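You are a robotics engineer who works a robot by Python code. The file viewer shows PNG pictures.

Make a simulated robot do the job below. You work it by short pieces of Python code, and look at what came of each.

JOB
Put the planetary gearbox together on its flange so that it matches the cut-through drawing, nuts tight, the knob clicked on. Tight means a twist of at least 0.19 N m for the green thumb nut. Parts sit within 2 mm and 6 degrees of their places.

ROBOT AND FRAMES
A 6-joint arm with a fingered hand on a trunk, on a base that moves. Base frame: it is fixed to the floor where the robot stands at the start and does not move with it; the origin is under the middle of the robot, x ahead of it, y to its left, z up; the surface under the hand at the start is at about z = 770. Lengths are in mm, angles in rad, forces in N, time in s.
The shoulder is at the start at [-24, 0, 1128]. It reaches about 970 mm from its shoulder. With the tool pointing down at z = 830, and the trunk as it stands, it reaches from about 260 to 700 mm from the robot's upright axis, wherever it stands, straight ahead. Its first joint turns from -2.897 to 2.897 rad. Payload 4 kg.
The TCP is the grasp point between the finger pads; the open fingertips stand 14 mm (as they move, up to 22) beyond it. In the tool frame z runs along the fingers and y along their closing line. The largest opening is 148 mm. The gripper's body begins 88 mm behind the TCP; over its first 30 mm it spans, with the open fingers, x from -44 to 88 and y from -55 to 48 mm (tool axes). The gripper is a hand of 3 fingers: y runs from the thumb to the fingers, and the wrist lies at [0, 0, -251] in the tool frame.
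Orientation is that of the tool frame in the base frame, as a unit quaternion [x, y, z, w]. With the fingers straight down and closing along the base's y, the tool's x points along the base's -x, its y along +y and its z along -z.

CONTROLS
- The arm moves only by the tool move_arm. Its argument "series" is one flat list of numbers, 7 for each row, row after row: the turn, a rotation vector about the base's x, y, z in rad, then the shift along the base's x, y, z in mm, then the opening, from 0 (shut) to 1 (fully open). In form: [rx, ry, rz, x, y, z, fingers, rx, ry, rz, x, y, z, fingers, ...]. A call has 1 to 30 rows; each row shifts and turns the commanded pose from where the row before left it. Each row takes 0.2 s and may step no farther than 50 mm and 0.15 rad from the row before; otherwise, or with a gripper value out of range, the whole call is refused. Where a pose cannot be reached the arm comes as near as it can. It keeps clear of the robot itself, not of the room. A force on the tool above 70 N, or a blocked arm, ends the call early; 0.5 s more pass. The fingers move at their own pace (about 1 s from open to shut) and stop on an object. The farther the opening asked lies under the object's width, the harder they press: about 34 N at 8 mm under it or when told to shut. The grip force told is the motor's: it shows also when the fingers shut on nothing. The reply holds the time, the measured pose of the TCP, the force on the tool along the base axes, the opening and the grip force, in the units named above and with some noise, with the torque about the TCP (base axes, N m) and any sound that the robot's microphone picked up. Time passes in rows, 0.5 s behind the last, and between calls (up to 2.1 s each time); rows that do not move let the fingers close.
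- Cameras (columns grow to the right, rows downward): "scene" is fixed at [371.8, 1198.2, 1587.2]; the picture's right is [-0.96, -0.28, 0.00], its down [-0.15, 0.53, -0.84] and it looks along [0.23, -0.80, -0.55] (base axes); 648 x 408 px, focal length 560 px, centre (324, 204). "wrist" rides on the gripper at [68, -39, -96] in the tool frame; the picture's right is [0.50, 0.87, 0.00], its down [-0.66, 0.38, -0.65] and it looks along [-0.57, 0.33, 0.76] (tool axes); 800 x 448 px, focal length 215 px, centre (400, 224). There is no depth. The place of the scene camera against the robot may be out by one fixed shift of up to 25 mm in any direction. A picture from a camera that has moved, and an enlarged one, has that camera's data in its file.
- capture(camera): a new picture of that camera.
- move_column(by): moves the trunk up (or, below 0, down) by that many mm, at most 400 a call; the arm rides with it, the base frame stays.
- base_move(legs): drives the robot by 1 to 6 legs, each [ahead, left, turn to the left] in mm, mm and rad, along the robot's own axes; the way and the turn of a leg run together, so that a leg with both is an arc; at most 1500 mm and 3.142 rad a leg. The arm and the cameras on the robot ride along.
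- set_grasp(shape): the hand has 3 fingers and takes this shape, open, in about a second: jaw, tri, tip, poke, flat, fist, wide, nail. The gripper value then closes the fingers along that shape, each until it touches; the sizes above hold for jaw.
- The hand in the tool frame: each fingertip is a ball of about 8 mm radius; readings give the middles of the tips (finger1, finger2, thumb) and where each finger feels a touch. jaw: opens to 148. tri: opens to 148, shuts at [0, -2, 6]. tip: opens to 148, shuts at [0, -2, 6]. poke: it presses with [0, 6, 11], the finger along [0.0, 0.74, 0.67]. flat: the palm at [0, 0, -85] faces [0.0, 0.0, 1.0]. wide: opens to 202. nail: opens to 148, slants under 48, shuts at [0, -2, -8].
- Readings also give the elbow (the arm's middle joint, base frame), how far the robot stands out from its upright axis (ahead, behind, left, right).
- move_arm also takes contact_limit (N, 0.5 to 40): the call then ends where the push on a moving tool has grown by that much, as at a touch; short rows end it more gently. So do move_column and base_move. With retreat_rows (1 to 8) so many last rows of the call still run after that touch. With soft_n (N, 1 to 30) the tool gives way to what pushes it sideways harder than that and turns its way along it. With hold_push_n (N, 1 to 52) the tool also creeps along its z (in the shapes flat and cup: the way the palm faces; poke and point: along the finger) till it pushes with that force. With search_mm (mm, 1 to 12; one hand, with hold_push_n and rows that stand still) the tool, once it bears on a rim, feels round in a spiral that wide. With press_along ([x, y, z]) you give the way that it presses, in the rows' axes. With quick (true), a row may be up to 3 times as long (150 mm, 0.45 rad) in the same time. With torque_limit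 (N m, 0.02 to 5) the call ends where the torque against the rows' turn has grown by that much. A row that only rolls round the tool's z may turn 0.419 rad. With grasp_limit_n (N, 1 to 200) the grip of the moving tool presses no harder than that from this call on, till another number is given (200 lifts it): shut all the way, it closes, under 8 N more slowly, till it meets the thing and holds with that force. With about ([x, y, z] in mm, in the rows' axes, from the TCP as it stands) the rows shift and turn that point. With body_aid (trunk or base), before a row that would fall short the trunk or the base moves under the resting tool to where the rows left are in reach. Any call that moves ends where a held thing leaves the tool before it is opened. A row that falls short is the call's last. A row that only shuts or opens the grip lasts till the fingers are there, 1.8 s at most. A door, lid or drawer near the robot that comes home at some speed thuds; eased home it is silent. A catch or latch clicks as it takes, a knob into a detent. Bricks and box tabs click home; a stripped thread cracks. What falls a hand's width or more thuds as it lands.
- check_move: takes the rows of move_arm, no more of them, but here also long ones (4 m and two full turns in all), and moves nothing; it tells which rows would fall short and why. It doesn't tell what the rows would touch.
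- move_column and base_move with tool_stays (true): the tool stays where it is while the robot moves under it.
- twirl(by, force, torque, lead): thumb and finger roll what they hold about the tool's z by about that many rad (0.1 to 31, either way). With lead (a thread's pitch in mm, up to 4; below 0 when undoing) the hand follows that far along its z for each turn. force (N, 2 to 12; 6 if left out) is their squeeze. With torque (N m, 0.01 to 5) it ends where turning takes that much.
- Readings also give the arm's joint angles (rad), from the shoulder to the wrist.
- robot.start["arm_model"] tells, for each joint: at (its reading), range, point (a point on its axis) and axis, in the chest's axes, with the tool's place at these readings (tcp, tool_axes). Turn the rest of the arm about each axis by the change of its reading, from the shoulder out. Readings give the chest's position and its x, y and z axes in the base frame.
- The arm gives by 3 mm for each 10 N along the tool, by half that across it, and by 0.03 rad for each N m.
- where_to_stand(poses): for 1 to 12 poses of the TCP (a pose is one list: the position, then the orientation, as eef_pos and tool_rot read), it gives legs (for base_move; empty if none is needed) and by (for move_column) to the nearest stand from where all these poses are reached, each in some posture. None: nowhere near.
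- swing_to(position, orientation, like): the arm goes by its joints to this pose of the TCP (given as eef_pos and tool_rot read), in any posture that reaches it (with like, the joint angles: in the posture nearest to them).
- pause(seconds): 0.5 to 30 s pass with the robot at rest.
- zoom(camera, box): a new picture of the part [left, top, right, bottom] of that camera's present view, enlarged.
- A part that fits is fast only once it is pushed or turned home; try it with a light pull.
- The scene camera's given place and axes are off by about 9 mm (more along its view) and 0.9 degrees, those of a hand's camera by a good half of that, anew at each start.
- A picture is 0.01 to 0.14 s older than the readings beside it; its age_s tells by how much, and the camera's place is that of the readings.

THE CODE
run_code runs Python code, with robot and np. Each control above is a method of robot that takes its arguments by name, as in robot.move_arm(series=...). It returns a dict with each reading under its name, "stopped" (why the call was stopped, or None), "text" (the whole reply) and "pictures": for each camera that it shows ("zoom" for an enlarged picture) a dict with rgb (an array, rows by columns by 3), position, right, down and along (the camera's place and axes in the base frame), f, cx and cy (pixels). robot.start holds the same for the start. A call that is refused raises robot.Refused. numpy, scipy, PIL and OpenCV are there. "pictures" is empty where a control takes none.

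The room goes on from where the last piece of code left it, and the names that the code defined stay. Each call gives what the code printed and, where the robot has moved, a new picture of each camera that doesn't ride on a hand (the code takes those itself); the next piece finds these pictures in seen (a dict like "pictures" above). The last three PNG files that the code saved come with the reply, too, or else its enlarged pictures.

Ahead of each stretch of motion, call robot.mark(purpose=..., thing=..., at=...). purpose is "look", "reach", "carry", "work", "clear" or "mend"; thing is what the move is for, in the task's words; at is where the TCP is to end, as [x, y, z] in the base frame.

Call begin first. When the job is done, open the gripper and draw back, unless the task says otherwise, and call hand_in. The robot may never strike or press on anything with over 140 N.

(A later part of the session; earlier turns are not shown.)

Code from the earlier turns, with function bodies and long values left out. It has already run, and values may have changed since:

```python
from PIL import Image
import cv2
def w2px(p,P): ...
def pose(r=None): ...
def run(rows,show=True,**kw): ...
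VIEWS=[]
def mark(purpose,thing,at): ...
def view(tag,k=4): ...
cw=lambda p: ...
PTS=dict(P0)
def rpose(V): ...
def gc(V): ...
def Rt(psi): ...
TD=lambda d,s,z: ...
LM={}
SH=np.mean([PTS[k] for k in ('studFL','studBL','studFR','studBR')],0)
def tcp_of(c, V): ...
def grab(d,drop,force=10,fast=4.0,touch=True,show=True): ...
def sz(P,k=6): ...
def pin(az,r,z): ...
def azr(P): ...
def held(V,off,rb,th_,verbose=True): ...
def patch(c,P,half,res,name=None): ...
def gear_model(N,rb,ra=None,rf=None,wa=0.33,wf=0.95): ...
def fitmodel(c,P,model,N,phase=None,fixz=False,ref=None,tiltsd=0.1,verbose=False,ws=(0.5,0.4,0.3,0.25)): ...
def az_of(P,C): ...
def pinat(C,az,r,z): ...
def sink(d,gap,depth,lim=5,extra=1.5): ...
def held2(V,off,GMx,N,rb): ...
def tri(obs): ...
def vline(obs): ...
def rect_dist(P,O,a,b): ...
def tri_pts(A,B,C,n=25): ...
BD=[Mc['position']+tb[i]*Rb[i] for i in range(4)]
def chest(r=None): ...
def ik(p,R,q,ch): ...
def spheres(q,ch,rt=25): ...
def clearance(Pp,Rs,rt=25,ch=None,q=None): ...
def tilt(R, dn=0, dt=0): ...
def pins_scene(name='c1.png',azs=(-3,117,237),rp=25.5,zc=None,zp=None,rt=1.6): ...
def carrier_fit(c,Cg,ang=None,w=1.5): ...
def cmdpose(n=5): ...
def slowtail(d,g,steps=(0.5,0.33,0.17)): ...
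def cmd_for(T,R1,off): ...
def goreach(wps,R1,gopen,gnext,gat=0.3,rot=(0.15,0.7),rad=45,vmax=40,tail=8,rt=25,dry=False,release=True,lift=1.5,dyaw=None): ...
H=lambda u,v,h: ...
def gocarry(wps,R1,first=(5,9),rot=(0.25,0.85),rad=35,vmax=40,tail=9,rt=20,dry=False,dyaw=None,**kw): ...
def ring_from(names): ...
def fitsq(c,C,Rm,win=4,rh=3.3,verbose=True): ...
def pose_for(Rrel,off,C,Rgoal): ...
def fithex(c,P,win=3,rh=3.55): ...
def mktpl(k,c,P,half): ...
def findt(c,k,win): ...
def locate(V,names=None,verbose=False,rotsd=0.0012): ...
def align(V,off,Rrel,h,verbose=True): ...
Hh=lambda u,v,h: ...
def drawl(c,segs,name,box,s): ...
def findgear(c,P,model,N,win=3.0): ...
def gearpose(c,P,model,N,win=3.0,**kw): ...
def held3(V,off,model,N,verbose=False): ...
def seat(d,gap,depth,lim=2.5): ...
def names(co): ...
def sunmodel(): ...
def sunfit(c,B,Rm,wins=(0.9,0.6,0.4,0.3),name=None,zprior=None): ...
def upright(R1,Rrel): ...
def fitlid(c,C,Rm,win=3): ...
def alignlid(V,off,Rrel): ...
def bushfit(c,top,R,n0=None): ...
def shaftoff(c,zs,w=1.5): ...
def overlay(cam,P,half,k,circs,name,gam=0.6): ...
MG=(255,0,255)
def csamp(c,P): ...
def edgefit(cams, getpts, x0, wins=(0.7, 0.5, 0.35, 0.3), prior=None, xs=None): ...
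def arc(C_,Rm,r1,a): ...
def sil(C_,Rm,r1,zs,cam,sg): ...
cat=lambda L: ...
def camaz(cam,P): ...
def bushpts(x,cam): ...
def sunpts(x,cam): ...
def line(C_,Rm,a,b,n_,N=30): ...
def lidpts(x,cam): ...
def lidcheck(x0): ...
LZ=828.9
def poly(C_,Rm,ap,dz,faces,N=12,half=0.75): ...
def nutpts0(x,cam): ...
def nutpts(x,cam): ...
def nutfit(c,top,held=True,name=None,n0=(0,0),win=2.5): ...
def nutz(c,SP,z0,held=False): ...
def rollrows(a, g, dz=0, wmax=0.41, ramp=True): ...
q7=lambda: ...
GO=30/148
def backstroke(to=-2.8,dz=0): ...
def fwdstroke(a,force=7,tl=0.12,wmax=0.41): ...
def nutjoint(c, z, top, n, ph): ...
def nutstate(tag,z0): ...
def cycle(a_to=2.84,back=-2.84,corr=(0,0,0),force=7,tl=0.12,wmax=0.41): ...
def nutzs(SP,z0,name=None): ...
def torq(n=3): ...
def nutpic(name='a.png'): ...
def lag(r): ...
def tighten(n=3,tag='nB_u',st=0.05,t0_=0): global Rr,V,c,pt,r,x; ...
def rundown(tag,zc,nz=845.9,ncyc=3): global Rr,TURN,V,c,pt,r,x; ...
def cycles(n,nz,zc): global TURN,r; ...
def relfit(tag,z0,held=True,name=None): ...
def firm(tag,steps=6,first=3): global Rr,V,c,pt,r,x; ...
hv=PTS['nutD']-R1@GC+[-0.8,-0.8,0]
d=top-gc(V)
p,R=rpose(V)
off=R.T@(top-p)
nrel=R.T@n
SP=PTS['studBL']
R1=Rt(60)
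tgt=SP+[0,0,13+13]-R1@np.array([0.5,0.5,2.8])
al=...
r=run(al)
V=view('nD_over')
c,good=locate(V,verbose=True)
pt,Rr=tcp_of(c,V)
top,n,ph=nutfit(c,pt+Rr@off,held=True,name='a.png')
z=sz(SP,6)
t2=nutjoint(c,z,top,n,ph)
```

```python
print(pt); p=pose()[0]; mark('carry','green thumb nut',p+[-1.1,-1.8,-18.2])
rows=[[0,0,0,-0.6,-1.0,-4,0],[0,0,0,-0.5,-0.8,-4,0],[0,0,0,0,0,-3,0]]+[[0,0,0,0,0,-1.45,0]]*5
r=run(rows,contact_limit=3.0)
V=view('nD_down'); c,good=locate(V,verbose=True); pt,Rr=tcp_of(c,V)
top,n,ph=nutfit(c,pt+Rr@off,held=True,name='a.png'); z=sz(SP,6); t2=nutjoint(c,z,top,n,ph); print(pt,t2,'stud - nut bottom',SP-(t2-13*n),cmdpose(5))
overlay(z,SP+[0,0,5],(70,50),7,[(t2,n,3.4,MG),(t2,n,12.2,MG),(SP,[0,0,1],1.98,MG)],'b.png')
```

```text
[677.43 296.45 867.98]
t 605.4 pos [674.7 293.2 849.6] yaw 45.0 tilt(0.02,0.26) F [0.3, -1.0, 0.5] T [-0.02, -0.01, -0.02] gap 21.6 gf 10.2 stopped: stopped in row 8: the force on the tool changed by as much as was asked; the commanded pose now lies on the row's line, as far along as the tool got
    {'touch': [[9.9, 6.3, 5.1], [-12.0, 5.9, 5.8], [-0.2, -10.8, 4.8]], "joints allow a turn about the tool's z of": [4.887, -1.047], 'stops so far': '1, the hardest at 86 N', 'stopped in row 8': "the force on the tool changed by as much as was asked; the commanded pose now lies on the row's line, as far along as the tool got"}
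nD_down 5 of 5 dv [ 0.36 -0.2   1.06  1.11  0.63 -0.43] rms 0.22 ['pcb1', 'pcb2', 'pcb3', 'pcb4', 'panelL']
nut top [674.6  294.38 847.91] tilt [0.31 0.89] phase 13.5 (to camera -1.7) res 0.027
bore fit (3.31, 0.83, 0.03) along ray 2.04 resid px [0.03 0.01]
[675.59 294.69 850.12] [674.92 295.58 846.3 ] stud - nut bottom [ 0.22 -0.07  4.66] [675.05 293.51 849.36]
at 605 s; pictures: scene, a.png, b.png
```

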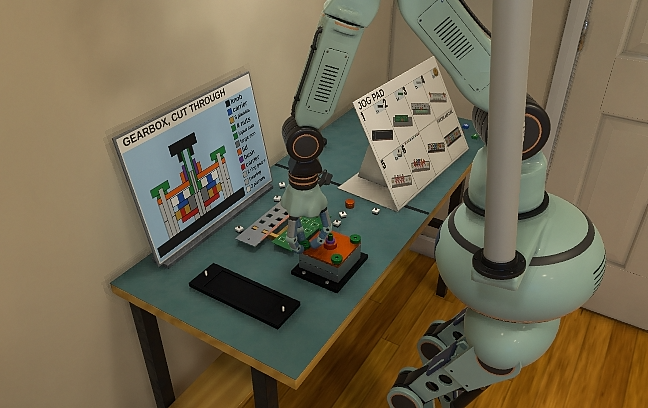

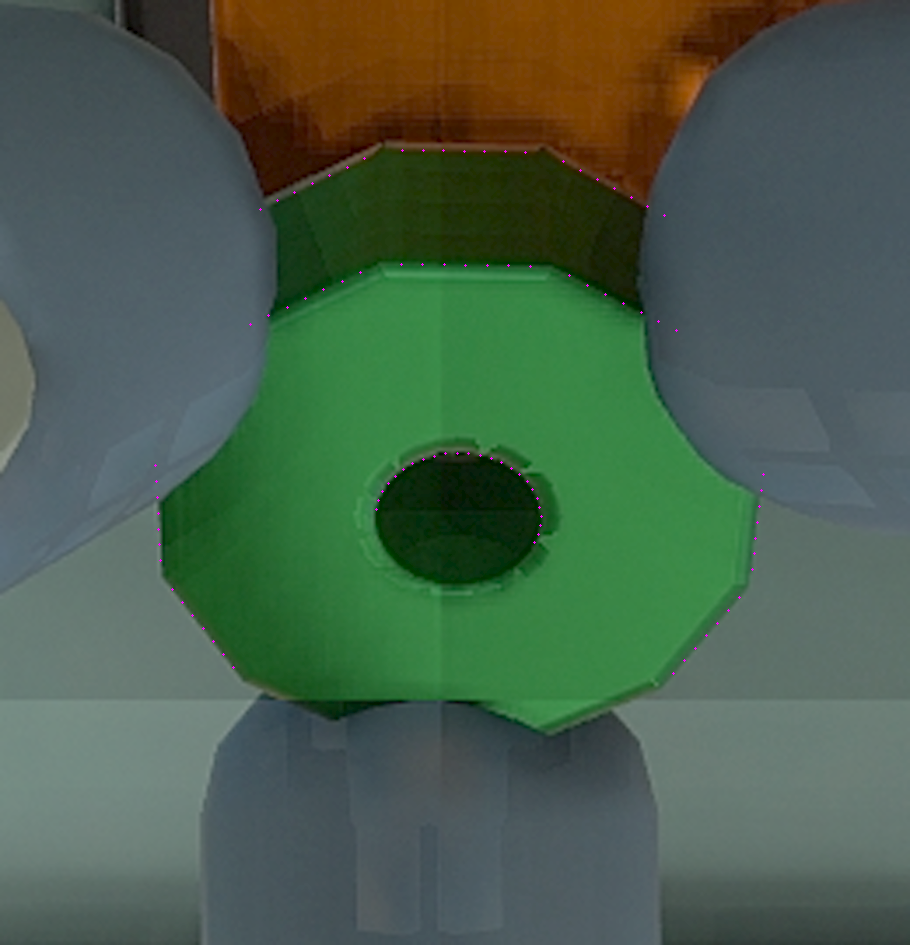

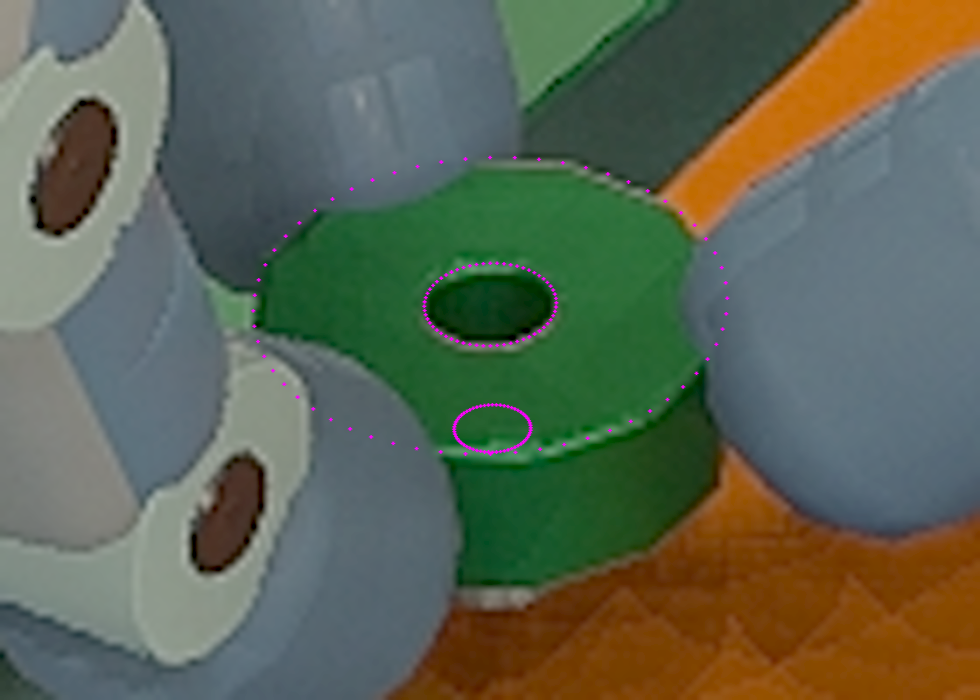

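```python
p=pose()[0]; mark('work','green thumb nut',np.r_[p[:2],845.5])
a0=q7(); a=2.84-a0
r=run(rollrows(a,0,-a/(2*np.pi)-0.4),torque_limit=0.12); TURN=q7()-a0; nz=845.8-TURN/(2*np.pi); zs=nutzs(SP,nz,'b.png'); print('expected',nz)
XY=cmdpose(7)[:2]; print(XY)
for i in range(3):
    if r['stopped'] or np.linalg.norm(r['contact_force'])>6 or abs(zs-nz)>0.6: break
    cp=cmdpose(7); up=max(nz+2.7,846.6)-cp[2]; e=XY-cp[:2]; e=e*(np.linalg.norm(e)>0.8); print(cp,up,e)
    r,da=cycle(corr=(e[0],e[1],up)); TURN+=da; nz-=da/(2*np.pi)
    zs=nutzs(SP,nz,'b.png'); print('TURN %.2f expected top %.2f'%(TURN/(2*np.pi),nz),*lag(r))
print(cmdpose(7))
```

```text
t 608.3 pos [674.1 294.1 848.9] yaw 135.0 tilt(-0.12,0.30) F [1.5, 4.3, -0.9] T [0.05, -0.03, -0.05] gap 21.6 gf 9.7 stopped: None
    {'touch': [[10.2, 6.1, 5.0], [-12.3, 4.2, 5.3], [-0.7, -12.4, 6.5]], "joints allow a turn about the tool's z of": [0.175, -5.76], 'stops so far': '1, the hardest at 86 N'}
scene: nut top 845.09 (3.19 over seat) resid px [-0.12  0.  ] (3.26, 0.71, 0.038)
expected 845.0511759927526
[674.79 294.09]
[674.79 294.09 847.94] -0.18619625398412154 [0. 0.]
gap 20.2 gf 4.8 F [-0.26, 0.22, 0.26]
t 617.4 pos [674.8 294.8 847.3] yaw 135.0 tilt(-0.06,0.15) F [-0.1, 0.5, -0.8] T [0.01, -0.03, 0.02] gap 20.4 gf 4.9 stopped: None
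    {'touch': [[8.7, 5.8, 5.2], [-12.1, 5.4, 5.0], [-0.4, -11.6, 6.6]], "joints allow a turn about the tool's z of": [0.175, -5.76], 'stops so far': '1, the hardest at 86 N'}
turned 5.69
scene: nut top 844.11 (2.21 over seat) resid px [-0.17  0.  ] (3.24, 0.53, 0.039)
TURN 1.65 expected top 844.15 lag [1. 6. 1.] r [16.9 18.7 18.1] z [5.1 6.3 6. ]
[674.46 293.59 846.94] -0.0943302919006328 [0. 0.]
gap 20.3 gf 7.2 F [0.02, 0.0, 0.37]
t 626.3 pos [674.8 293.6 846.4] yaw 136.0 tilt(-0.02,0.26) F [-1.9, 3.2, -0.2] T [0.03, -0.03, 0.02] gap 20.1 gf 7.1 stopped: None
    {'touch': [[10.1, 5.9, 5.1], [-11.8, 4.5, 5.7], [1.1, -11.8, 6.3]], "joints allow a turn about the tool's z of": [0.175, -5.76], 'stops so far': '1, the hardest at 86 N'}
turned 5.66
scene: nut top 843.15 (1.25 over seat) resid px [-0.14  0.  ] (3.18, 0.51, 0.038)
TURN 2.56 expected top 843.24 lag [ 3.  7. -2.] r [17.9 19.4 16.3] z [5.3 6.5 5.8]
[675.22 293.64 845.58] 1.0222438167584187 [-0.  0.]
gap 18.5 gf 4.7 F [0.0, 0.3, 0.09]
t 635.3 pos [674.9 293.2 845.2] yaw 135.0 tilt(0.21,-0.09) F [-0.6, 2.4, 0.3] T [0.02, -0.01, 0.01] gap 19.5 gf 5.1 stopped: None
    {'touch': [[8.7, 6.8, 5.7], [-12.6, 5.0, 6.1], [1.1, -12.4, 5.6]], "joints allow a turn about the tool's z of": [0.175, -5.76], 'stops so far': '1, the hardest at 86 N'}
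turned 5.71
scene: nut top 842.22 (0.32 over seat) resid px [-0.14  0.  ] (3.18, 0.5, 0.038)
TURN 3.46 expected top 842.34 lag [-1.  5. -0.] r [17.4 18.4 17.4] z [6.9 5.9 6.4]
[674.47 293.94 845.78]
at 635 s; pictures: scene, b.png
```

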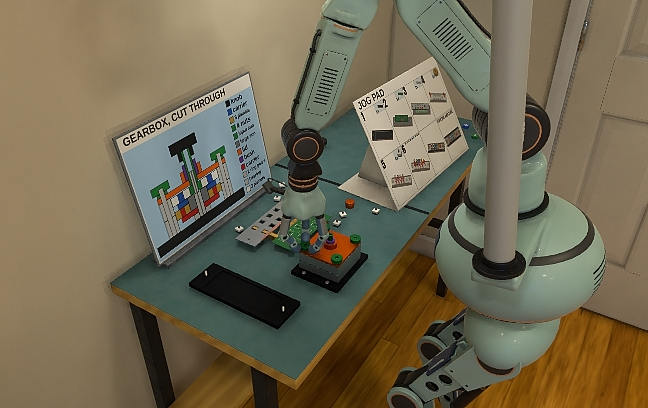

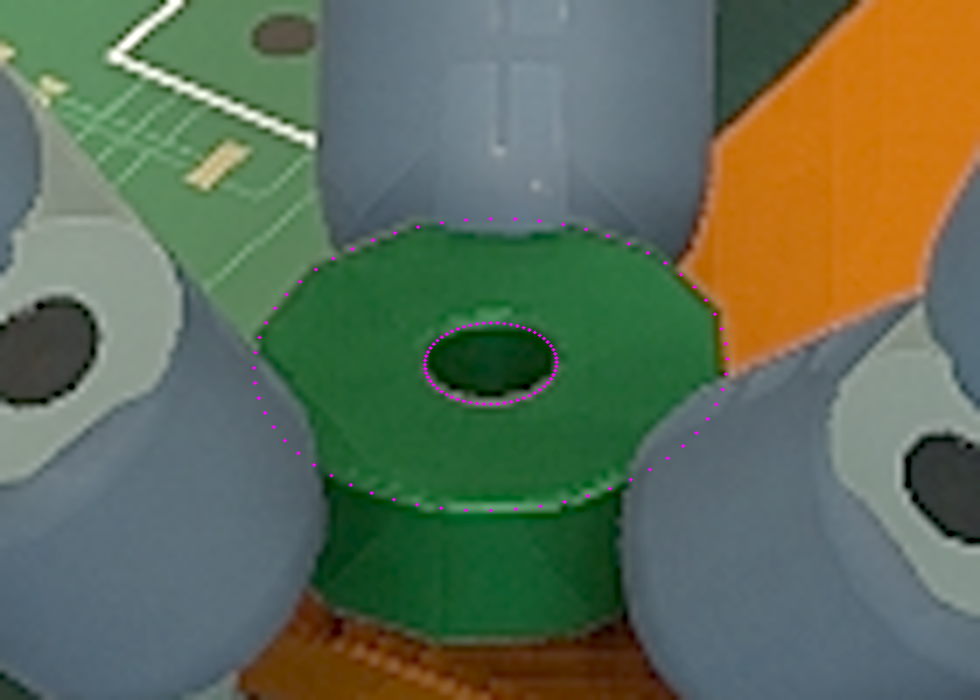

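```python
o,rel=relfit('nD_t4',3.0)
p=pose()[0]; mark('work','green thumb nut',np.r_[p[:2]+[0,0.6],845.0])
cp=cmdpose(7); r,da=cycle(a_to=2.7,back=-2.86,corr=(0,0.6,845.9-cp[2]),force=10,tl=0.09,wmax=0.28); TURN+=da
print('TURN %.2f'%(TURN/(2*np.pi)),'q7',q7(),*lag(r),cmdpose(7))
V,c,pt,Rr,x=nutstate('nD_t5',841.8); print(pt,'rel phase %.1f'%((np.degrees(x[1])-camaz(c,SP)+15)%30-15)); nutpic()
```

```text
nut top [676.38 294.64 844.79] tilt [-4.82  3.34] phase 21.1 (to camera 6.6) res 0.05
nut top in tool [ 0.31 -0.11  2.41] rel phase 6.4 yaw 134.8
gap 18.9 gf 6.9 F [0.17, -0.14, 0.13]
t 645.8 pos [675.1 294.8 845.3] yaw 143.5 tilt(0.11,0.33) F [2.2, 1.6, -0.9] T [0.01, 0.0, 0.06] gap 18.0 gf 9.8 stopped: None
    {'touch': [[10.8, 5.4, 5.6], [-11.2, 7.6, 4.2], [0.5, -11.1, 6.4]], "joints allow a turn about the tool's z of": [0.175, -5.76], 'stops so far': '1, the hardest at 86 N'}
turned 5.58
TURN 4.35 q7 2.698 lag [-7. -2. -0.] r [16.  17.3 16.8] z [5.9 5.1 6.3] [674.26 294.48 845.81]
nD_t5 5 of 5 dv [ 0.27  0.45  0.31 -0.29  0.44 -0.26] rms 0.30 ['pcb3', 'pcb4', 'pcb5', 'pcb7', 'hexFL']
nut top z 842.14 (0.24 over its seat) phase 19.6 score 0.38 0.078
hand axis - stud [ 1.55 -0.79] nut top at tool z 3.1
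[675.83 295.29 845.29] rel phase -2.9
at 646 s; pictures: scene, a.png
```

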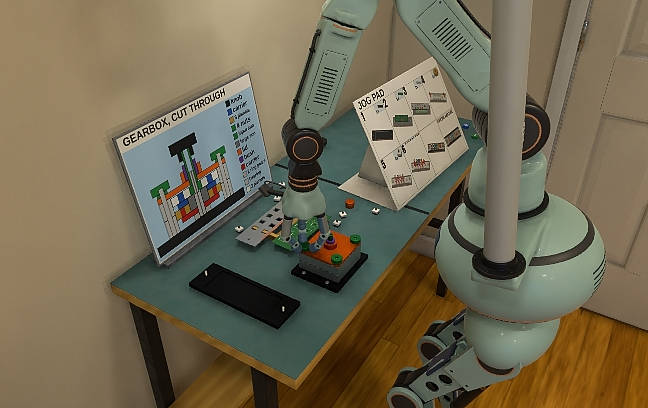

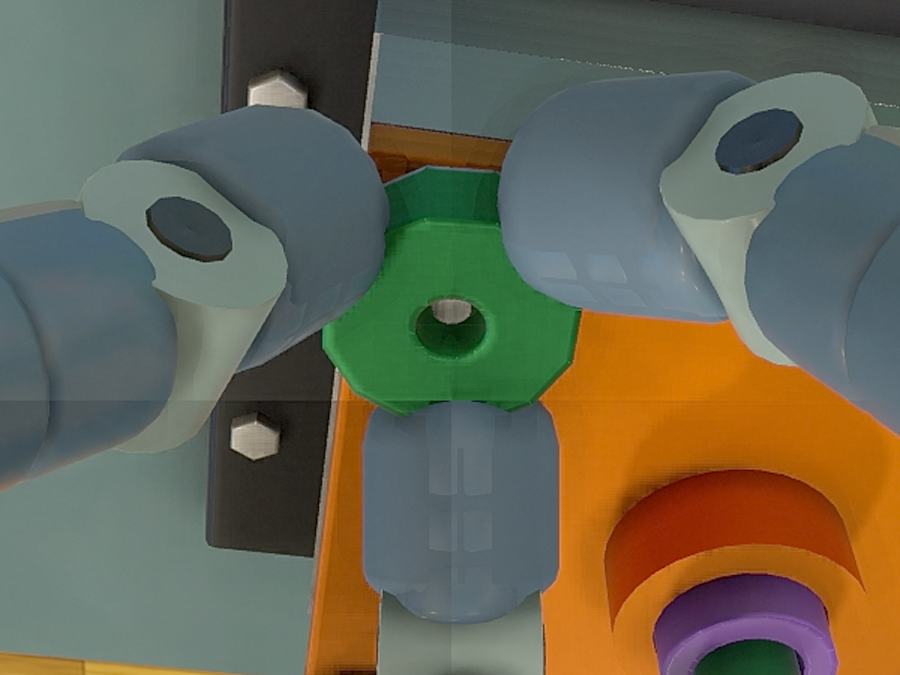

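```python
mark('work','green thumb nut',pose()[0]+[-1.0,0.5,-0.4])
b=np.radians(86.5)
r=run([[0,0,0,0,0,0,GO],[0,0,0.12,-1.0,0.5,-0.45,GO]]+rollrows(-(b-0.12),GO))
V,c,pt,Rr,x=nutstate('nD_t6',841.8); rel=(np.degrees(x[1])-camaz(c,SP)+15)%30-15; print(pt,'rel phase %.1f'%rel,cmdpose(7)); nutpic()
```

```text
t 648.2 pos [673.4 294.8 845.2] yaw -130.1 tilt(0.00,0.00) F [-0.3, -0.5, -0.1] T [0.01, 0.01, 0.02] gap 30.7 gf 0.1 stopped: None
    {"joints allow a turn about the tool's z of": [1.745, -4.189], 'stops so far': '1, the hardest at 86 N'}
nD_t6 9 of 10 dv [-0.26 -0.11 -0.26  1.24 -0.55  0.82] rms 0.66 ['pcb2', 'pcb3', 'pcb4', 'pcb5', 'pcb7', 'panelL', 'studBL', 'hexFL', 'hexBL']
nut top z 841.80 (-0.10 over its seat) phase 18.6 score 0.48 0.086
hand axis - stud [-0.06  0.53] nut top at tool z 3.5
[674.19 295.1  845.27] rel phase -1.4 [673.87 294.74 844.92]
at 648 s; pictures: scene, a.png
```

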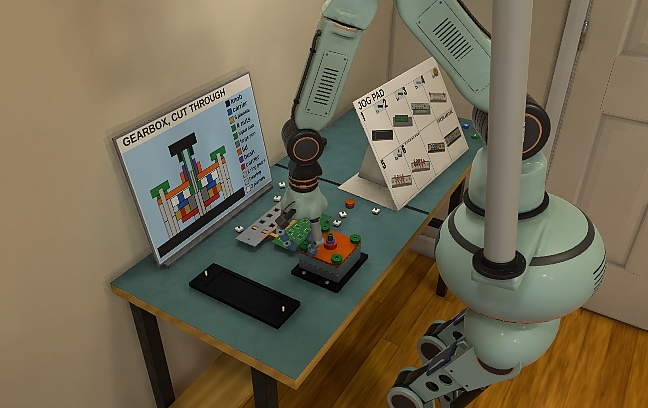

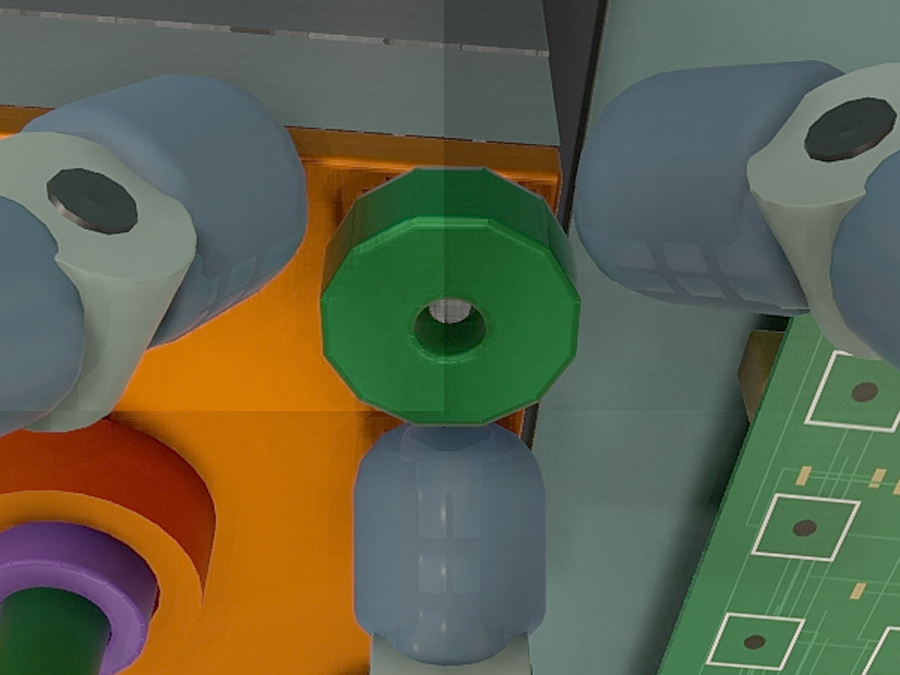

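```python
LM.pop('studBL',None)
r=run([[0,0,0,0,0,-0.3,0],[0,0,0,0,0,0,0],[0,0,0,0,0,0,0]],grasp_limit_n=26); print(*lag(r))
if r['grasp_force']<20: r=run([[0,0,0,0,0,0,0]]); print(*lag(r))
if r['finger_gap']>17.5 and np.linalg.norm(r['contact_force'])<6: firm('nD_f',steps=7,first=4)
```

```text
t 649.6 pos [673.4 294.7 843.3] yaw -130.4 tilt(-0.15,0.06) F [-0.6, 0.2, -0.4] T [0.03, 0.02, 0.01] gap 20.3 gf 18.5 stopped: None
    {'mean force': [-0.4, 0.16, -0.28], 'touch': [[10.9, 6.0, 4.0], [-10.9, 5.5, 5.2], [0.1, -11.3, 4.4]], "joints allow a turn about the tool's z of": [1.745, -4.189], 'stops so far': '1, the hardest at 86 N'}
lag [2. 0. 0.] r [17.7 17.  15.6] z [5.5 4.3 4.4]
t 649.9 pos [673.4 294.7 843.3] yaw -130.4 tilt(-0.15,0.06) F [-0.5, 0.3, 0.5] T [0.02, -0.03, -0.03] gap 20.3 gf 18.6 stopped: None
    {'mean force': [-0.26, 0.03, -0.53], 'touch': [[11.3, 6.1, 5.2], [-10.6, 6.2, 4.7], [-0.7, -10.5, 4.7]], "joints allow a turn about the tool's z of": [1.745, -4.189], 'stops so far': '1, the hardest at 86 N'}
lag [2. 0. 0.] r [17.7 17.  15.6] z [5.5 4.3 4.4]
t 651.2 pos [673.1 294.5 843.2] yaw -142.8 tilt(-0.18,0.18) F [-1.8, -0.8, -0.3] T [-0.04, 0.03, 0.14] gap 20.7 gf 26.1 stopped: None
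    {'touch': [[12.3, 4.9, 5.5], [-10.7, 7.3, 3.5], [1.6, -12.2, 5.9]], "joints allow a turn about the tool's z of": [1.571, -4.363], 'stops so far': '1, the hardest at 86 N'}
lag [-7. -7.  0.] r [17.7 16.4 15.6] z [4.1 3.9 4.4] q7 1.414
nD_f0 4 of 5 dv [ 1.13  0.12  2.19  0.85 -0.32  0.12] rms 0.39 ['pcb4', 'panelL', 'hexFL', 'hexBL']
nut top z 842.07 (0.17 over its seat) phase 15.7 score 0.41 0.12
hand axis - stud [-0.72  0.18] nut top at tool z 1.7
t 652.1 pos [673.3 294.6 843.4] yaw -151.9 tilt(0.00,0.00) F [-1.0, 0.7, 0.5] T [0.02, 0.0, 0.18] gap 20.6 gf 26.6 stopped: None
    {'touch': [[11.1, 5.7, 4.3], [-9.3, 6.8, 4.4], [1.4, -12.5, 4.2]], "joints allow a turn about the tool's z of": [1.396, -4.538], 'stops so far': '1, the hardest at 86 N'}
lag [-7. -7.  0.] r [17.7 17.3 15.6] z [4.1 5.3 4.4] q7 1.588
nD_f1 4 of 4 dv [ 0.28  0.61  2.1   0.49  0.07 -0.56] rms 0.21 ['pcb1', 'panelL', 'hexFL', 'hexBL']
nut top z 842.07 (0.17 over its seat) phase 4.7 score 0.42 0.123
hand axis - stud [-0.41  0.26] nut top at tool z 2.2
t 653.6 pos [673.4 294.6 843.5] yaw -161.2 tilt(-0.15,0.21) F [-0.6, 2.8, -2.3] T [0.06, -0.04, 0.25] gap 20.7 gf 26.1 stopped: None
    {'touch': [[11.2, 6.3, 5.0], [-10.6, 6.2, 4.4], [2.0, -12.3, 5.2]], "joints allow a turn about the tool's z of": [1.222, -4.712], 'stops so far': '1, the hardest at 86 N'}
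lag [-7. -0.  0.] r [17.7 17.  15.6] z [4.1 5.1 4.4] q7 1.744
nD_f2 6 of 6 dv [-0.48  0.34  1.14  0.12 -0.72 -1.32] rms 0.29 ['pcb1', 'pcb2', 'panelL', 'panelR', 'hexFL', 'hexBL']
nut top z 842.10 (0.20 over its seat) phase 26.1 score 0.43 0.068
hand axis - stud [-0.14  0.2 ] nut top at tool z 2.3
t 654.5 pos [673.6 294.7 843.5] yaw -167.5 tilt(-0.16,0.44) F [-1.4, 3.0, -2.3] T [0.03, -0.02, 0.27] gap 20.7 gf 25.9 stopped: None
    {'touch': [[11.1, 6.8, 5.1], [-11.5, 5.9, 4.8], [0.8, -12.7, 5.1]], "joints allow a turn about the tool's z of": [1.047, -4.887], 'stops so far': '1, the hardest at 86 N'}
lag [-4. -0.  0.] r [16.4 17.  15.6] z [5.  5.1 4.4] q7 1.843
nD_f3 7 of 7 dv [-0.01  0.15  0.79 -0.8  -0.34  0.69] rms 0.36 ['pcb1', 'pcb2', 'pcb3', 'pcb5', 'pcb7', 'panelR', 'hexBL']
nut top z 841.97 (0.07 over its seat) phase 19.5 score 0.43 0.089
hand axis - stud [0.04 0.26] nut top at tool z 2.4
at 654 s; pictures: scene, b.png, c.png, a.png
```

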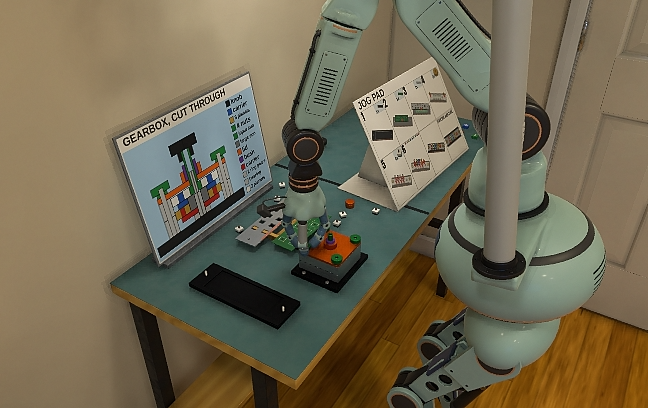

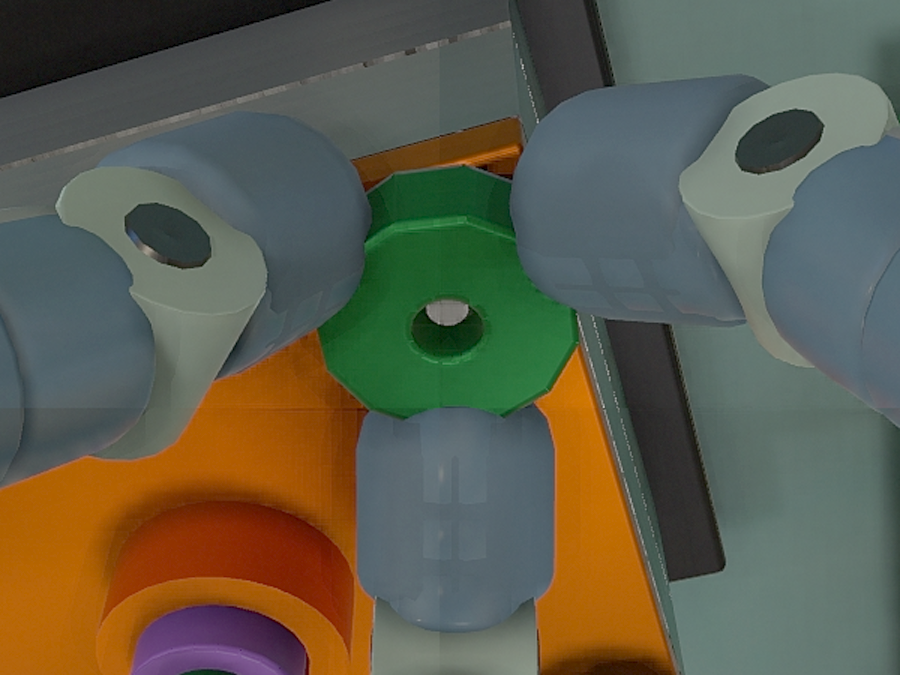

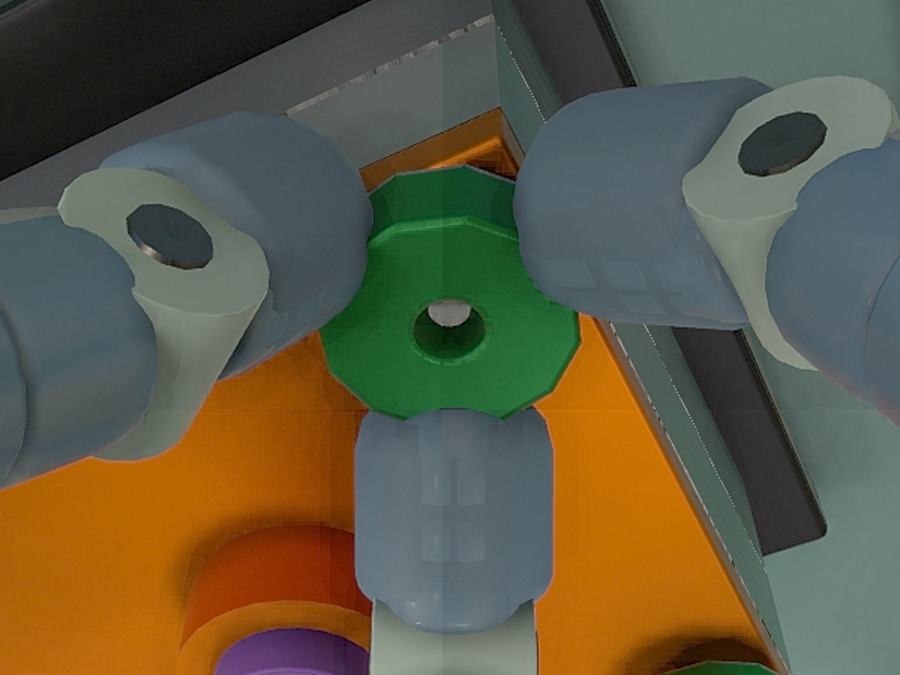

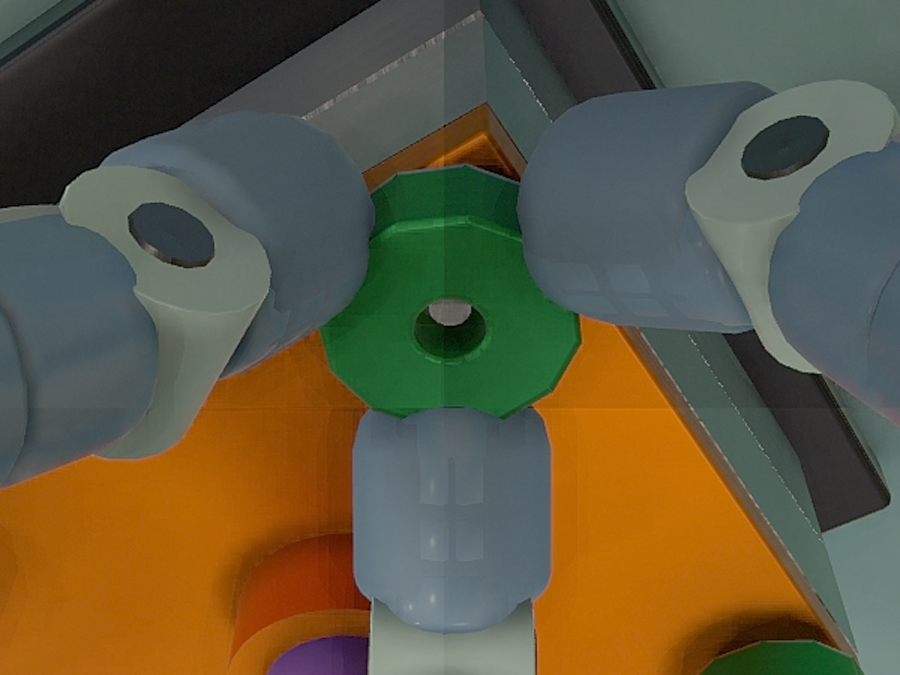

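```python
mark('clear','green thumb nut',pose()[0])
r=run([[0,0,0,0,0,0,34/148]])
KP=TD(420,-55,792.5)
z=sz(KP,6); Image.fromarray(z['rgb']).resize((1296,816),Image.BICUBIC).save('a.png'); print(w2px(z,KP)*2,w2px(z,PTS['knob'])*2)
zb=sz((BD[0]+BD[2])/2,3); Image.fromarray(zb['rgb']).resize((1296,816),Image.BICUBIC).save('b.png')
print([V_['tag'] for V_ in VIEWS])
```

```text
t 656.0 pos [673.1 295.1 843.3] yaw -167.9 tilt(-0.02,0.23) F [-0.1, -0.9, 0.2] T [0.01, 0.01, 0.0] gap 34.2 gf 0.1 stopped: None
    {'mean force': [-0.41, 0.56, -1.58], "joints allow a turn about the tool's z of": [1.047, -4.887], 'stops so far': '1, the hardest at 86 N'}
[647.98 407.55] [642.35 352.34]
['start', 'left', 'over_bearing', 'bearing_pre', 'bearing_pre2', 'bearing_touch', 'bearing_grip', 'nail_open', 'nail_pre', 'nail_touch', 'nail_grip', 'bearing_over', 'bearing_down', 'bearing_down2', 'red_pre', 'red_low', 'red_grip', 'red_over', 'red_mid', 'red_down', 'gold1_pre', 'gold1_grip', 'gold1_over', 'gold1_down', 'gold1_down2', 'gold1_up', 'gold1_down3', 'gold2_pre', 'gold2_grip', 'gold2_lift', 'gold2_over', 'gold2_in', 'gold2_in2', 'gold3_pre', 'gold3_grip', 'gold3_over', 'gold3_in', 'gold3_in2', 'sun_pre', 'sun_grip', 'sun_over', 'sun_down', 'ring1_high', 'ring1_low', 'ring1_lift', 'ring1_lift2', 'ring1_over', 'ring1_tips', 'ring1_down', 'ring1_down2', 'blue_pre', 'blue_low', 'blue_grip', 'blue_lift', 'blue_over', 'blue_down', 'blue_down2', 'white1_pre', 'white1_grip', 'white1_over', 'white1_down', 'ctx', 'w2', 'w2g', 'w2h', 'w2s', 'w2s2', 'w3', 'w3g', 'w3h', 'w3s', 'is', 'is_regrip', 'w3h2', 'w3s2', 'w3r', 'is2', 'is3', 'is4', 'is_over', 'is_down', 'r2_pre', 'r2_lift', 'r2_over', 'r2_down', 'r2_down2', 'r2_down3', 'r2_down4', 'r2_down5', 'r2_seat', 'lid_pre', 'lid_pre', 'lid_grip', 'lid_lift',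 'lid_over', 'lid_over2', 'lid_down', 'bush_pre', 'bush_grip', 'bush_over', 'bush_down', 'bush_down2', 'bush_down3', 'bush_down4', 'bush_down5', 'bush_down6', 'bush_down7', 'bush_rel', 'lid_nudge', 'lid_nudge2', 'lid_nudge3', 'lid_nudge4', 'nA_pre', 'nA_grip', 'nA_over', 'nA_down', 'nA_t1', 'nA_t2', 'nA_t3', 'nA_t4', 'nA_t5', 'nA_t6', 'nA_t7', 'nA_t8', 'nA_t9', 'nA_t10', 'nA_t11', 'nA_done', 'nB_hover', 'nB_grip', 'nB_over', 'nB_down', 'nB_t1', 'nB_t2', 'nB_t4', 'nB_t5', 'nB_t6', 'nB_t7', 'nB_t8', 'nB_t9', 'nB_t10', 'nB_t11', 'nB_t12', 'nB_t13', 'nB_t14', 'nB_t15', 'nB_t16', 'nB_t17', 'nB_t18', 'nB_t19', 'nB_u0', 'nB_u1', 'nB_u2', 'nB_v', 'nB_w', 'nB_x', 'nB_y', 'nB_y2', 'nB_z0', 'nB_z1', 'nB_z2', 'stand2', 'nC_hover', 'nC_grip', 'nC_over', 'nC_down', 'nC_t0', 'nC_t4', 'nC_t5', 'nC_t6', 'nC_t7', 'nC_t8', 'nC_t9', 'nC_f0', 'nC_f1', 'nC_f2', 'nC_f3', 'nD_hover', 'nD_grip', 'nD_over', 'nD_down', 'nD_t4', 'nD_t5', 'nD_t6', 'nD_f0', 'nD_f1', 'nD_f2', 'nD_f3']
at 656 s; pictures: scene, a.png, b.png
```

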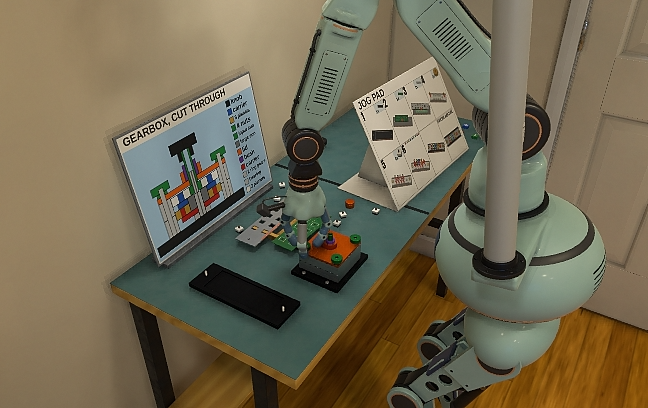

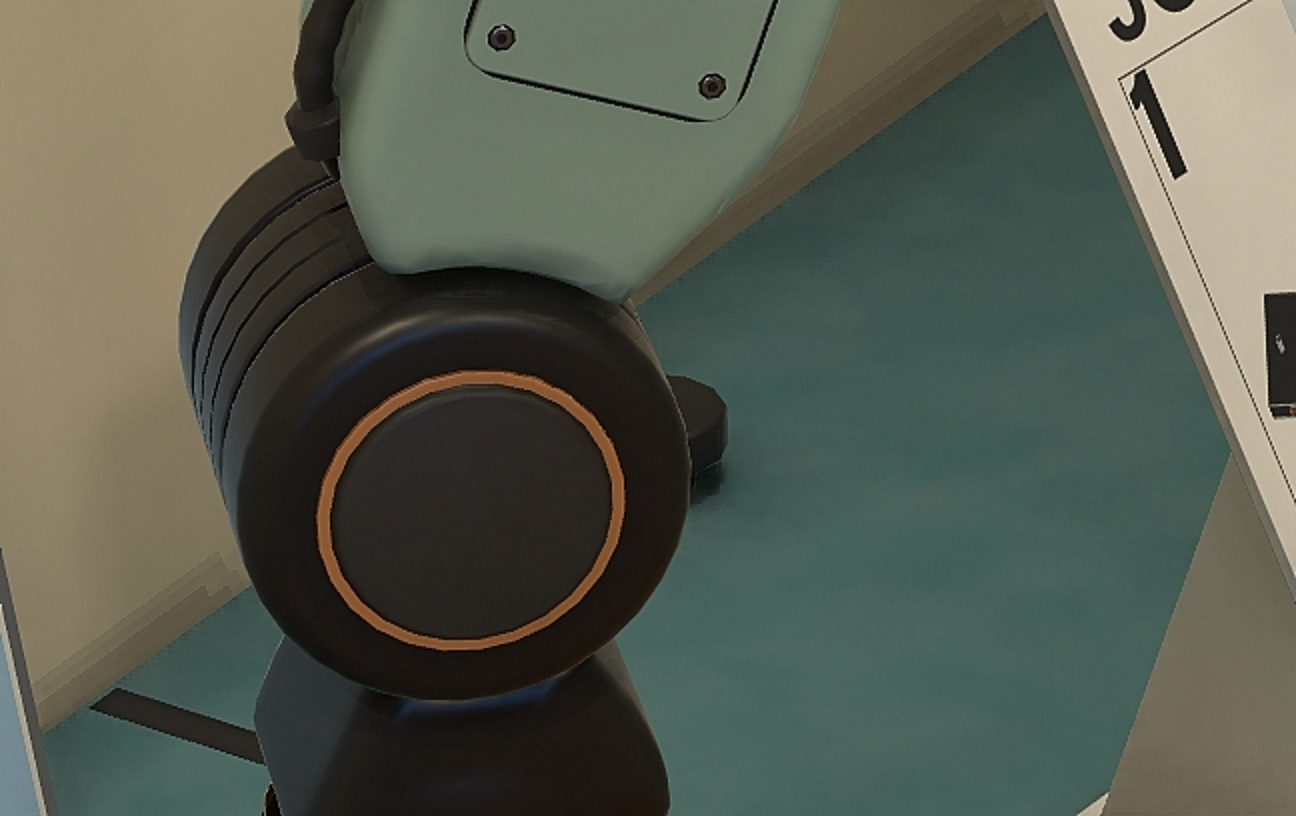

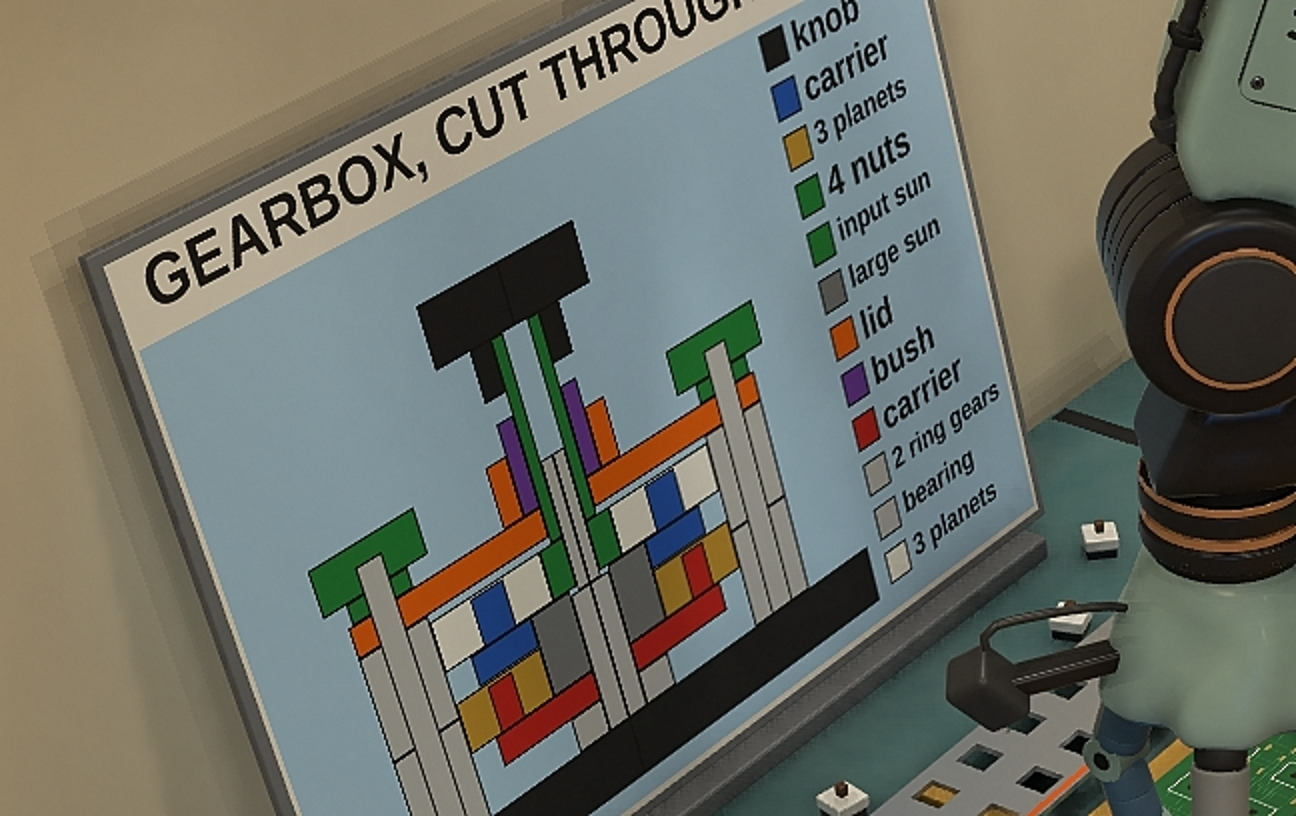

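```python
for ps in (-120,-100,-90,-80,-60,0,20,30,40):
    print(ps,end=' '); clearance([np.r_[KP[:2],792]],[Rt(ps)],rt=34,q=np.array([0.5,1.0,0,1.2,0,0.9,-0.5]))
for ps in (-160,-120,-90,-45,0,30):
    print('shaft',ps,end=' '); clearance([np.r_[SH[:2],874],np.r_[SH[:2],895]],[Rt(ps)]*2,rt=25,q=np.array([-0.5,0.4,0,2.3,0,0.3,0.5]))
fig=[]
for V_ in VIEWS:
    if V_['tag'] in ('w2','r2_pre','lid_pre','gold3_pre','gold3_grip','r2_lift','lid_lift','w3','w2g'):
        c_=cw(V_); v_=KP-c_['position']; u=w2px(c_,KP)
        if v_@c_['along']>20 and 100<u[0]<3100 and 100<u[1]<1690:
            print(V_['tag'],np.linalg.norm(v_),u); u=u.astype(int); o=cv2.resize(V_['rgb'][u[1]-100:u[1]+100,u[0]-100:u[0]+100],None,fx=2,fy=2,interpolation=cv2.INTER_CUBIC); o=(255*(o/255.)**0.5).astype(np.uint8)
            for a_ in np.radians(np.arange(0,360,15)):
                q_=(w2px(c_,KP+19*np.array([np.cos(a_),np.sin(a_),0]))-u+100)*2; cv2.circle(o,(int(q_[0]),int(q_[1])),1,MG,-1)
            fig.append(o)
while len(fig)%3: fig.append(fig[0]*0)
Image.fromarray(np.vstack([np.hstack(fig[i:i+3]) for i in range(0,len(fig),3)])).save('a.png')
```

```text
-120 {'card': (85.6, 'elbow', 0), 'gusset': (85.8, 'elbow', 0), 'wall': (6.6, 'finger', 0), 'board': (143.2, 'camera', 0)} ikerr 0.0 q min [0.46 1.18 0.   0.84 0.07 1.01 0.03] max [0.46 1.18 0.   0.84 0.07 1.01 0.03]
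-100 {'card': (85.6, 'elbow', 0), 'gusset': (85.8, 'elbow', 0), 'wall': (16.6, 'wrist', 0), 'board': (154.7, 'camera', 0)} ikerr 0.0 q min [ 0.46  1.18  0.    0.84  0.07  1.01 -0.31] max [ 0.46  1.18  0.    0.84  0.07  1.01 -0.31]
-90 {'card': (85.6, 'elbow', 0), 'gusset': (85.8, 'elbow', 0), 'wall': (16.6, 'wrist', 0), 'board': (165.3, 'camera', 0)} ikerr 0.0 q min [ 0.46  1.18  0.    0.84  0.07  1.01 -0.49] max [ 0.46  1.18  0.    0.84  0.07  1.01 -0.49]
-80 {'card': (85.6, 'elbow', 0), 'gusset': (85.8, 'elbow', 0), 'wall': (16.6, 'wrist', 0), 'board': (178.1, 'camera', 0)} ikerr 0.0 q min [ 0.46  1.18  0.    0.84  0.07  1.01 -0.66] max [ 0.46  1.18  0.    0.84  0.07  1.01 -0.66]
-60 {'card': (85.6, 'elbow', 0), 'gusset': (85.8, 'elbow', 0), 'wall': (6.6, 'finger', 0), 'board': (180.9, 'finger', 0)} ikerr 0.0 q min [ 0.46  1.18  0.    0.84  0.07  1.01 -1.01] max [ 0.46  1.18  0.    0.84  0.07  1.01 -1.01]
0 {'card': (85.6, 'elbow', 0), 'gusset': (85.8, 'elbow', 0), 'wall': (6.6, 'finger', 0), 'board': (193.5, 'wrist', 0)} ikerr 0.0 q min [ 0.46  1.18  0.    0.84  0.07  1.01 -2.06] max [ 0.46  1.18  0.    0.84  0.07  1.01 -2.06]
20 {'card': (85.6, 'elbow', 0), 'gusset': (85.8, 'elbow', 0), 'wall': (16.6, 'wrist', 0), 'board': (193.5, 'wrist', 0)} ikerr 0.0 q min [ 0.46  1.18  0.    0.84  0.07  1.01 -2.41] max [ 0.46  1.18  0.    0.84  0.07  1.01 -2.41]
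30 {'card': (85.6, 'elbow', 0), 'gusset': (85.8, 'elbow', 0), 'wall': (16.6, 'wrist', 0), 'board': (189.0, 'finger', 0)} ikerr 0.0 q min [ 0.46  1.18  0.    0.84  0.07  1.01 -2.58] max [ 0.46  1.18  0.    0.84  0.07  1.01 -2.58]
40 {'card': (85.6, 'elbow', 0), 'gusset': (85.8, 'elbow', 0), 'wall': (16.6, 'wrist', 0), 'board': (184.3, 'finger', 0)} ikerr 0.0 q min [ 0.46  1.18  0.    0.84  0.07  1.01 -2.76] max [ 0.46  1.18  0.    0.84  0.07  1.01 -2.76]
shaft -160 {'card': (235.1, 'finger', 0), 'gusset': (312.7, 'finger', 0), 'wall': (312.7, 'camera', 1), 'board': (274.4, 'finger', 0)} ikerr 0.0 q min [-0.54  0.3   0.    2.38 -0.23  0.3   1.94] max [-0.54  0.36  0.    2.38 -0.19  0.36  1.98]
shaft -120 {'card': (216.6, 'finger', 0), 'gusset': (296.4, 'finger', 0), 'wall': (328.4, 'finger', 1), 'board': (281.0, 'finger', 0)} ikerr 0.0 q min [-0.54  0.3   0.    2.38 -0.23  0.3   1.24] max [-0.54  0.36  0.    2.38 -0.19  0.36  1.28]
shaft -90 {'card': (222.0, 'finger', 0), 'gusset': (303.0, 'finger', 0), 'wall': (333.7, 'wrist', 0), 'board': (300.4, 'finger', 0)} ikerr 0.0 q min [-0.54  0.3   0.    2.38 -0.23  0.3   0.72] max [-0.54  0.36  0.    2.38 -0.19  0.36  0.76]
shaft -45 {'card': (239.0, 'finger', 0), 'gusset': (316.4, 'finger', 0), 'wall': (322.9, 'finger', 1), 'board': (275.4, 'finger', 0)} ikerr 0.0 q min [-0.54  0.3   0.    2.38 -0.23  0.3  -0.07] max [-0.54  0.36  0.    2.38 -0.19  0.36 -0.03]
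shaft 0 {'card': (216.6, 'finger', 0), 'gusset': (296.4, 'finger', 0), 'wall': (328.4, 'finger', 1), 'board': (281.0, 'finger', 0)} ikerr 0.0 q min [-0.54  0.3   0.    2.38 -0.23  0.3  -0.85] max [-0.54  0.36  0.    2.38 -0.19  0.36 -0.82]
shaft 30 {'card': (215.9, 'camera', 0), 'gusset': (287.6, 'camera', 0), 'wall': (333.6, 'wrist', 0), 'board': (300.4, 'finger', 0)} ikerr 0.0 q min [-0.54  0.3   0.    2.38 -0.23  0.3  -1.37] max [-0.54  0.36  0.    2.38 -0.19  0.36 -1.34]
gold3_pre 277.1463993736321 [1181.38 1309.44]
gold3_grip 266.46598028857943 [1146.36 1386.84]
w2 303.54914879589563 [1816.79 1357.26]
w2g 294.10517940800577 [1836.76 1431.52]
w3 115.1214651112908 [1930.72  328.62]
r2_pre 189.87565040233991 [2281.57  890.19]
r2_lift 182.88883360908784 [2314.3   944.49]
at 656 s; pictures: a.png
```

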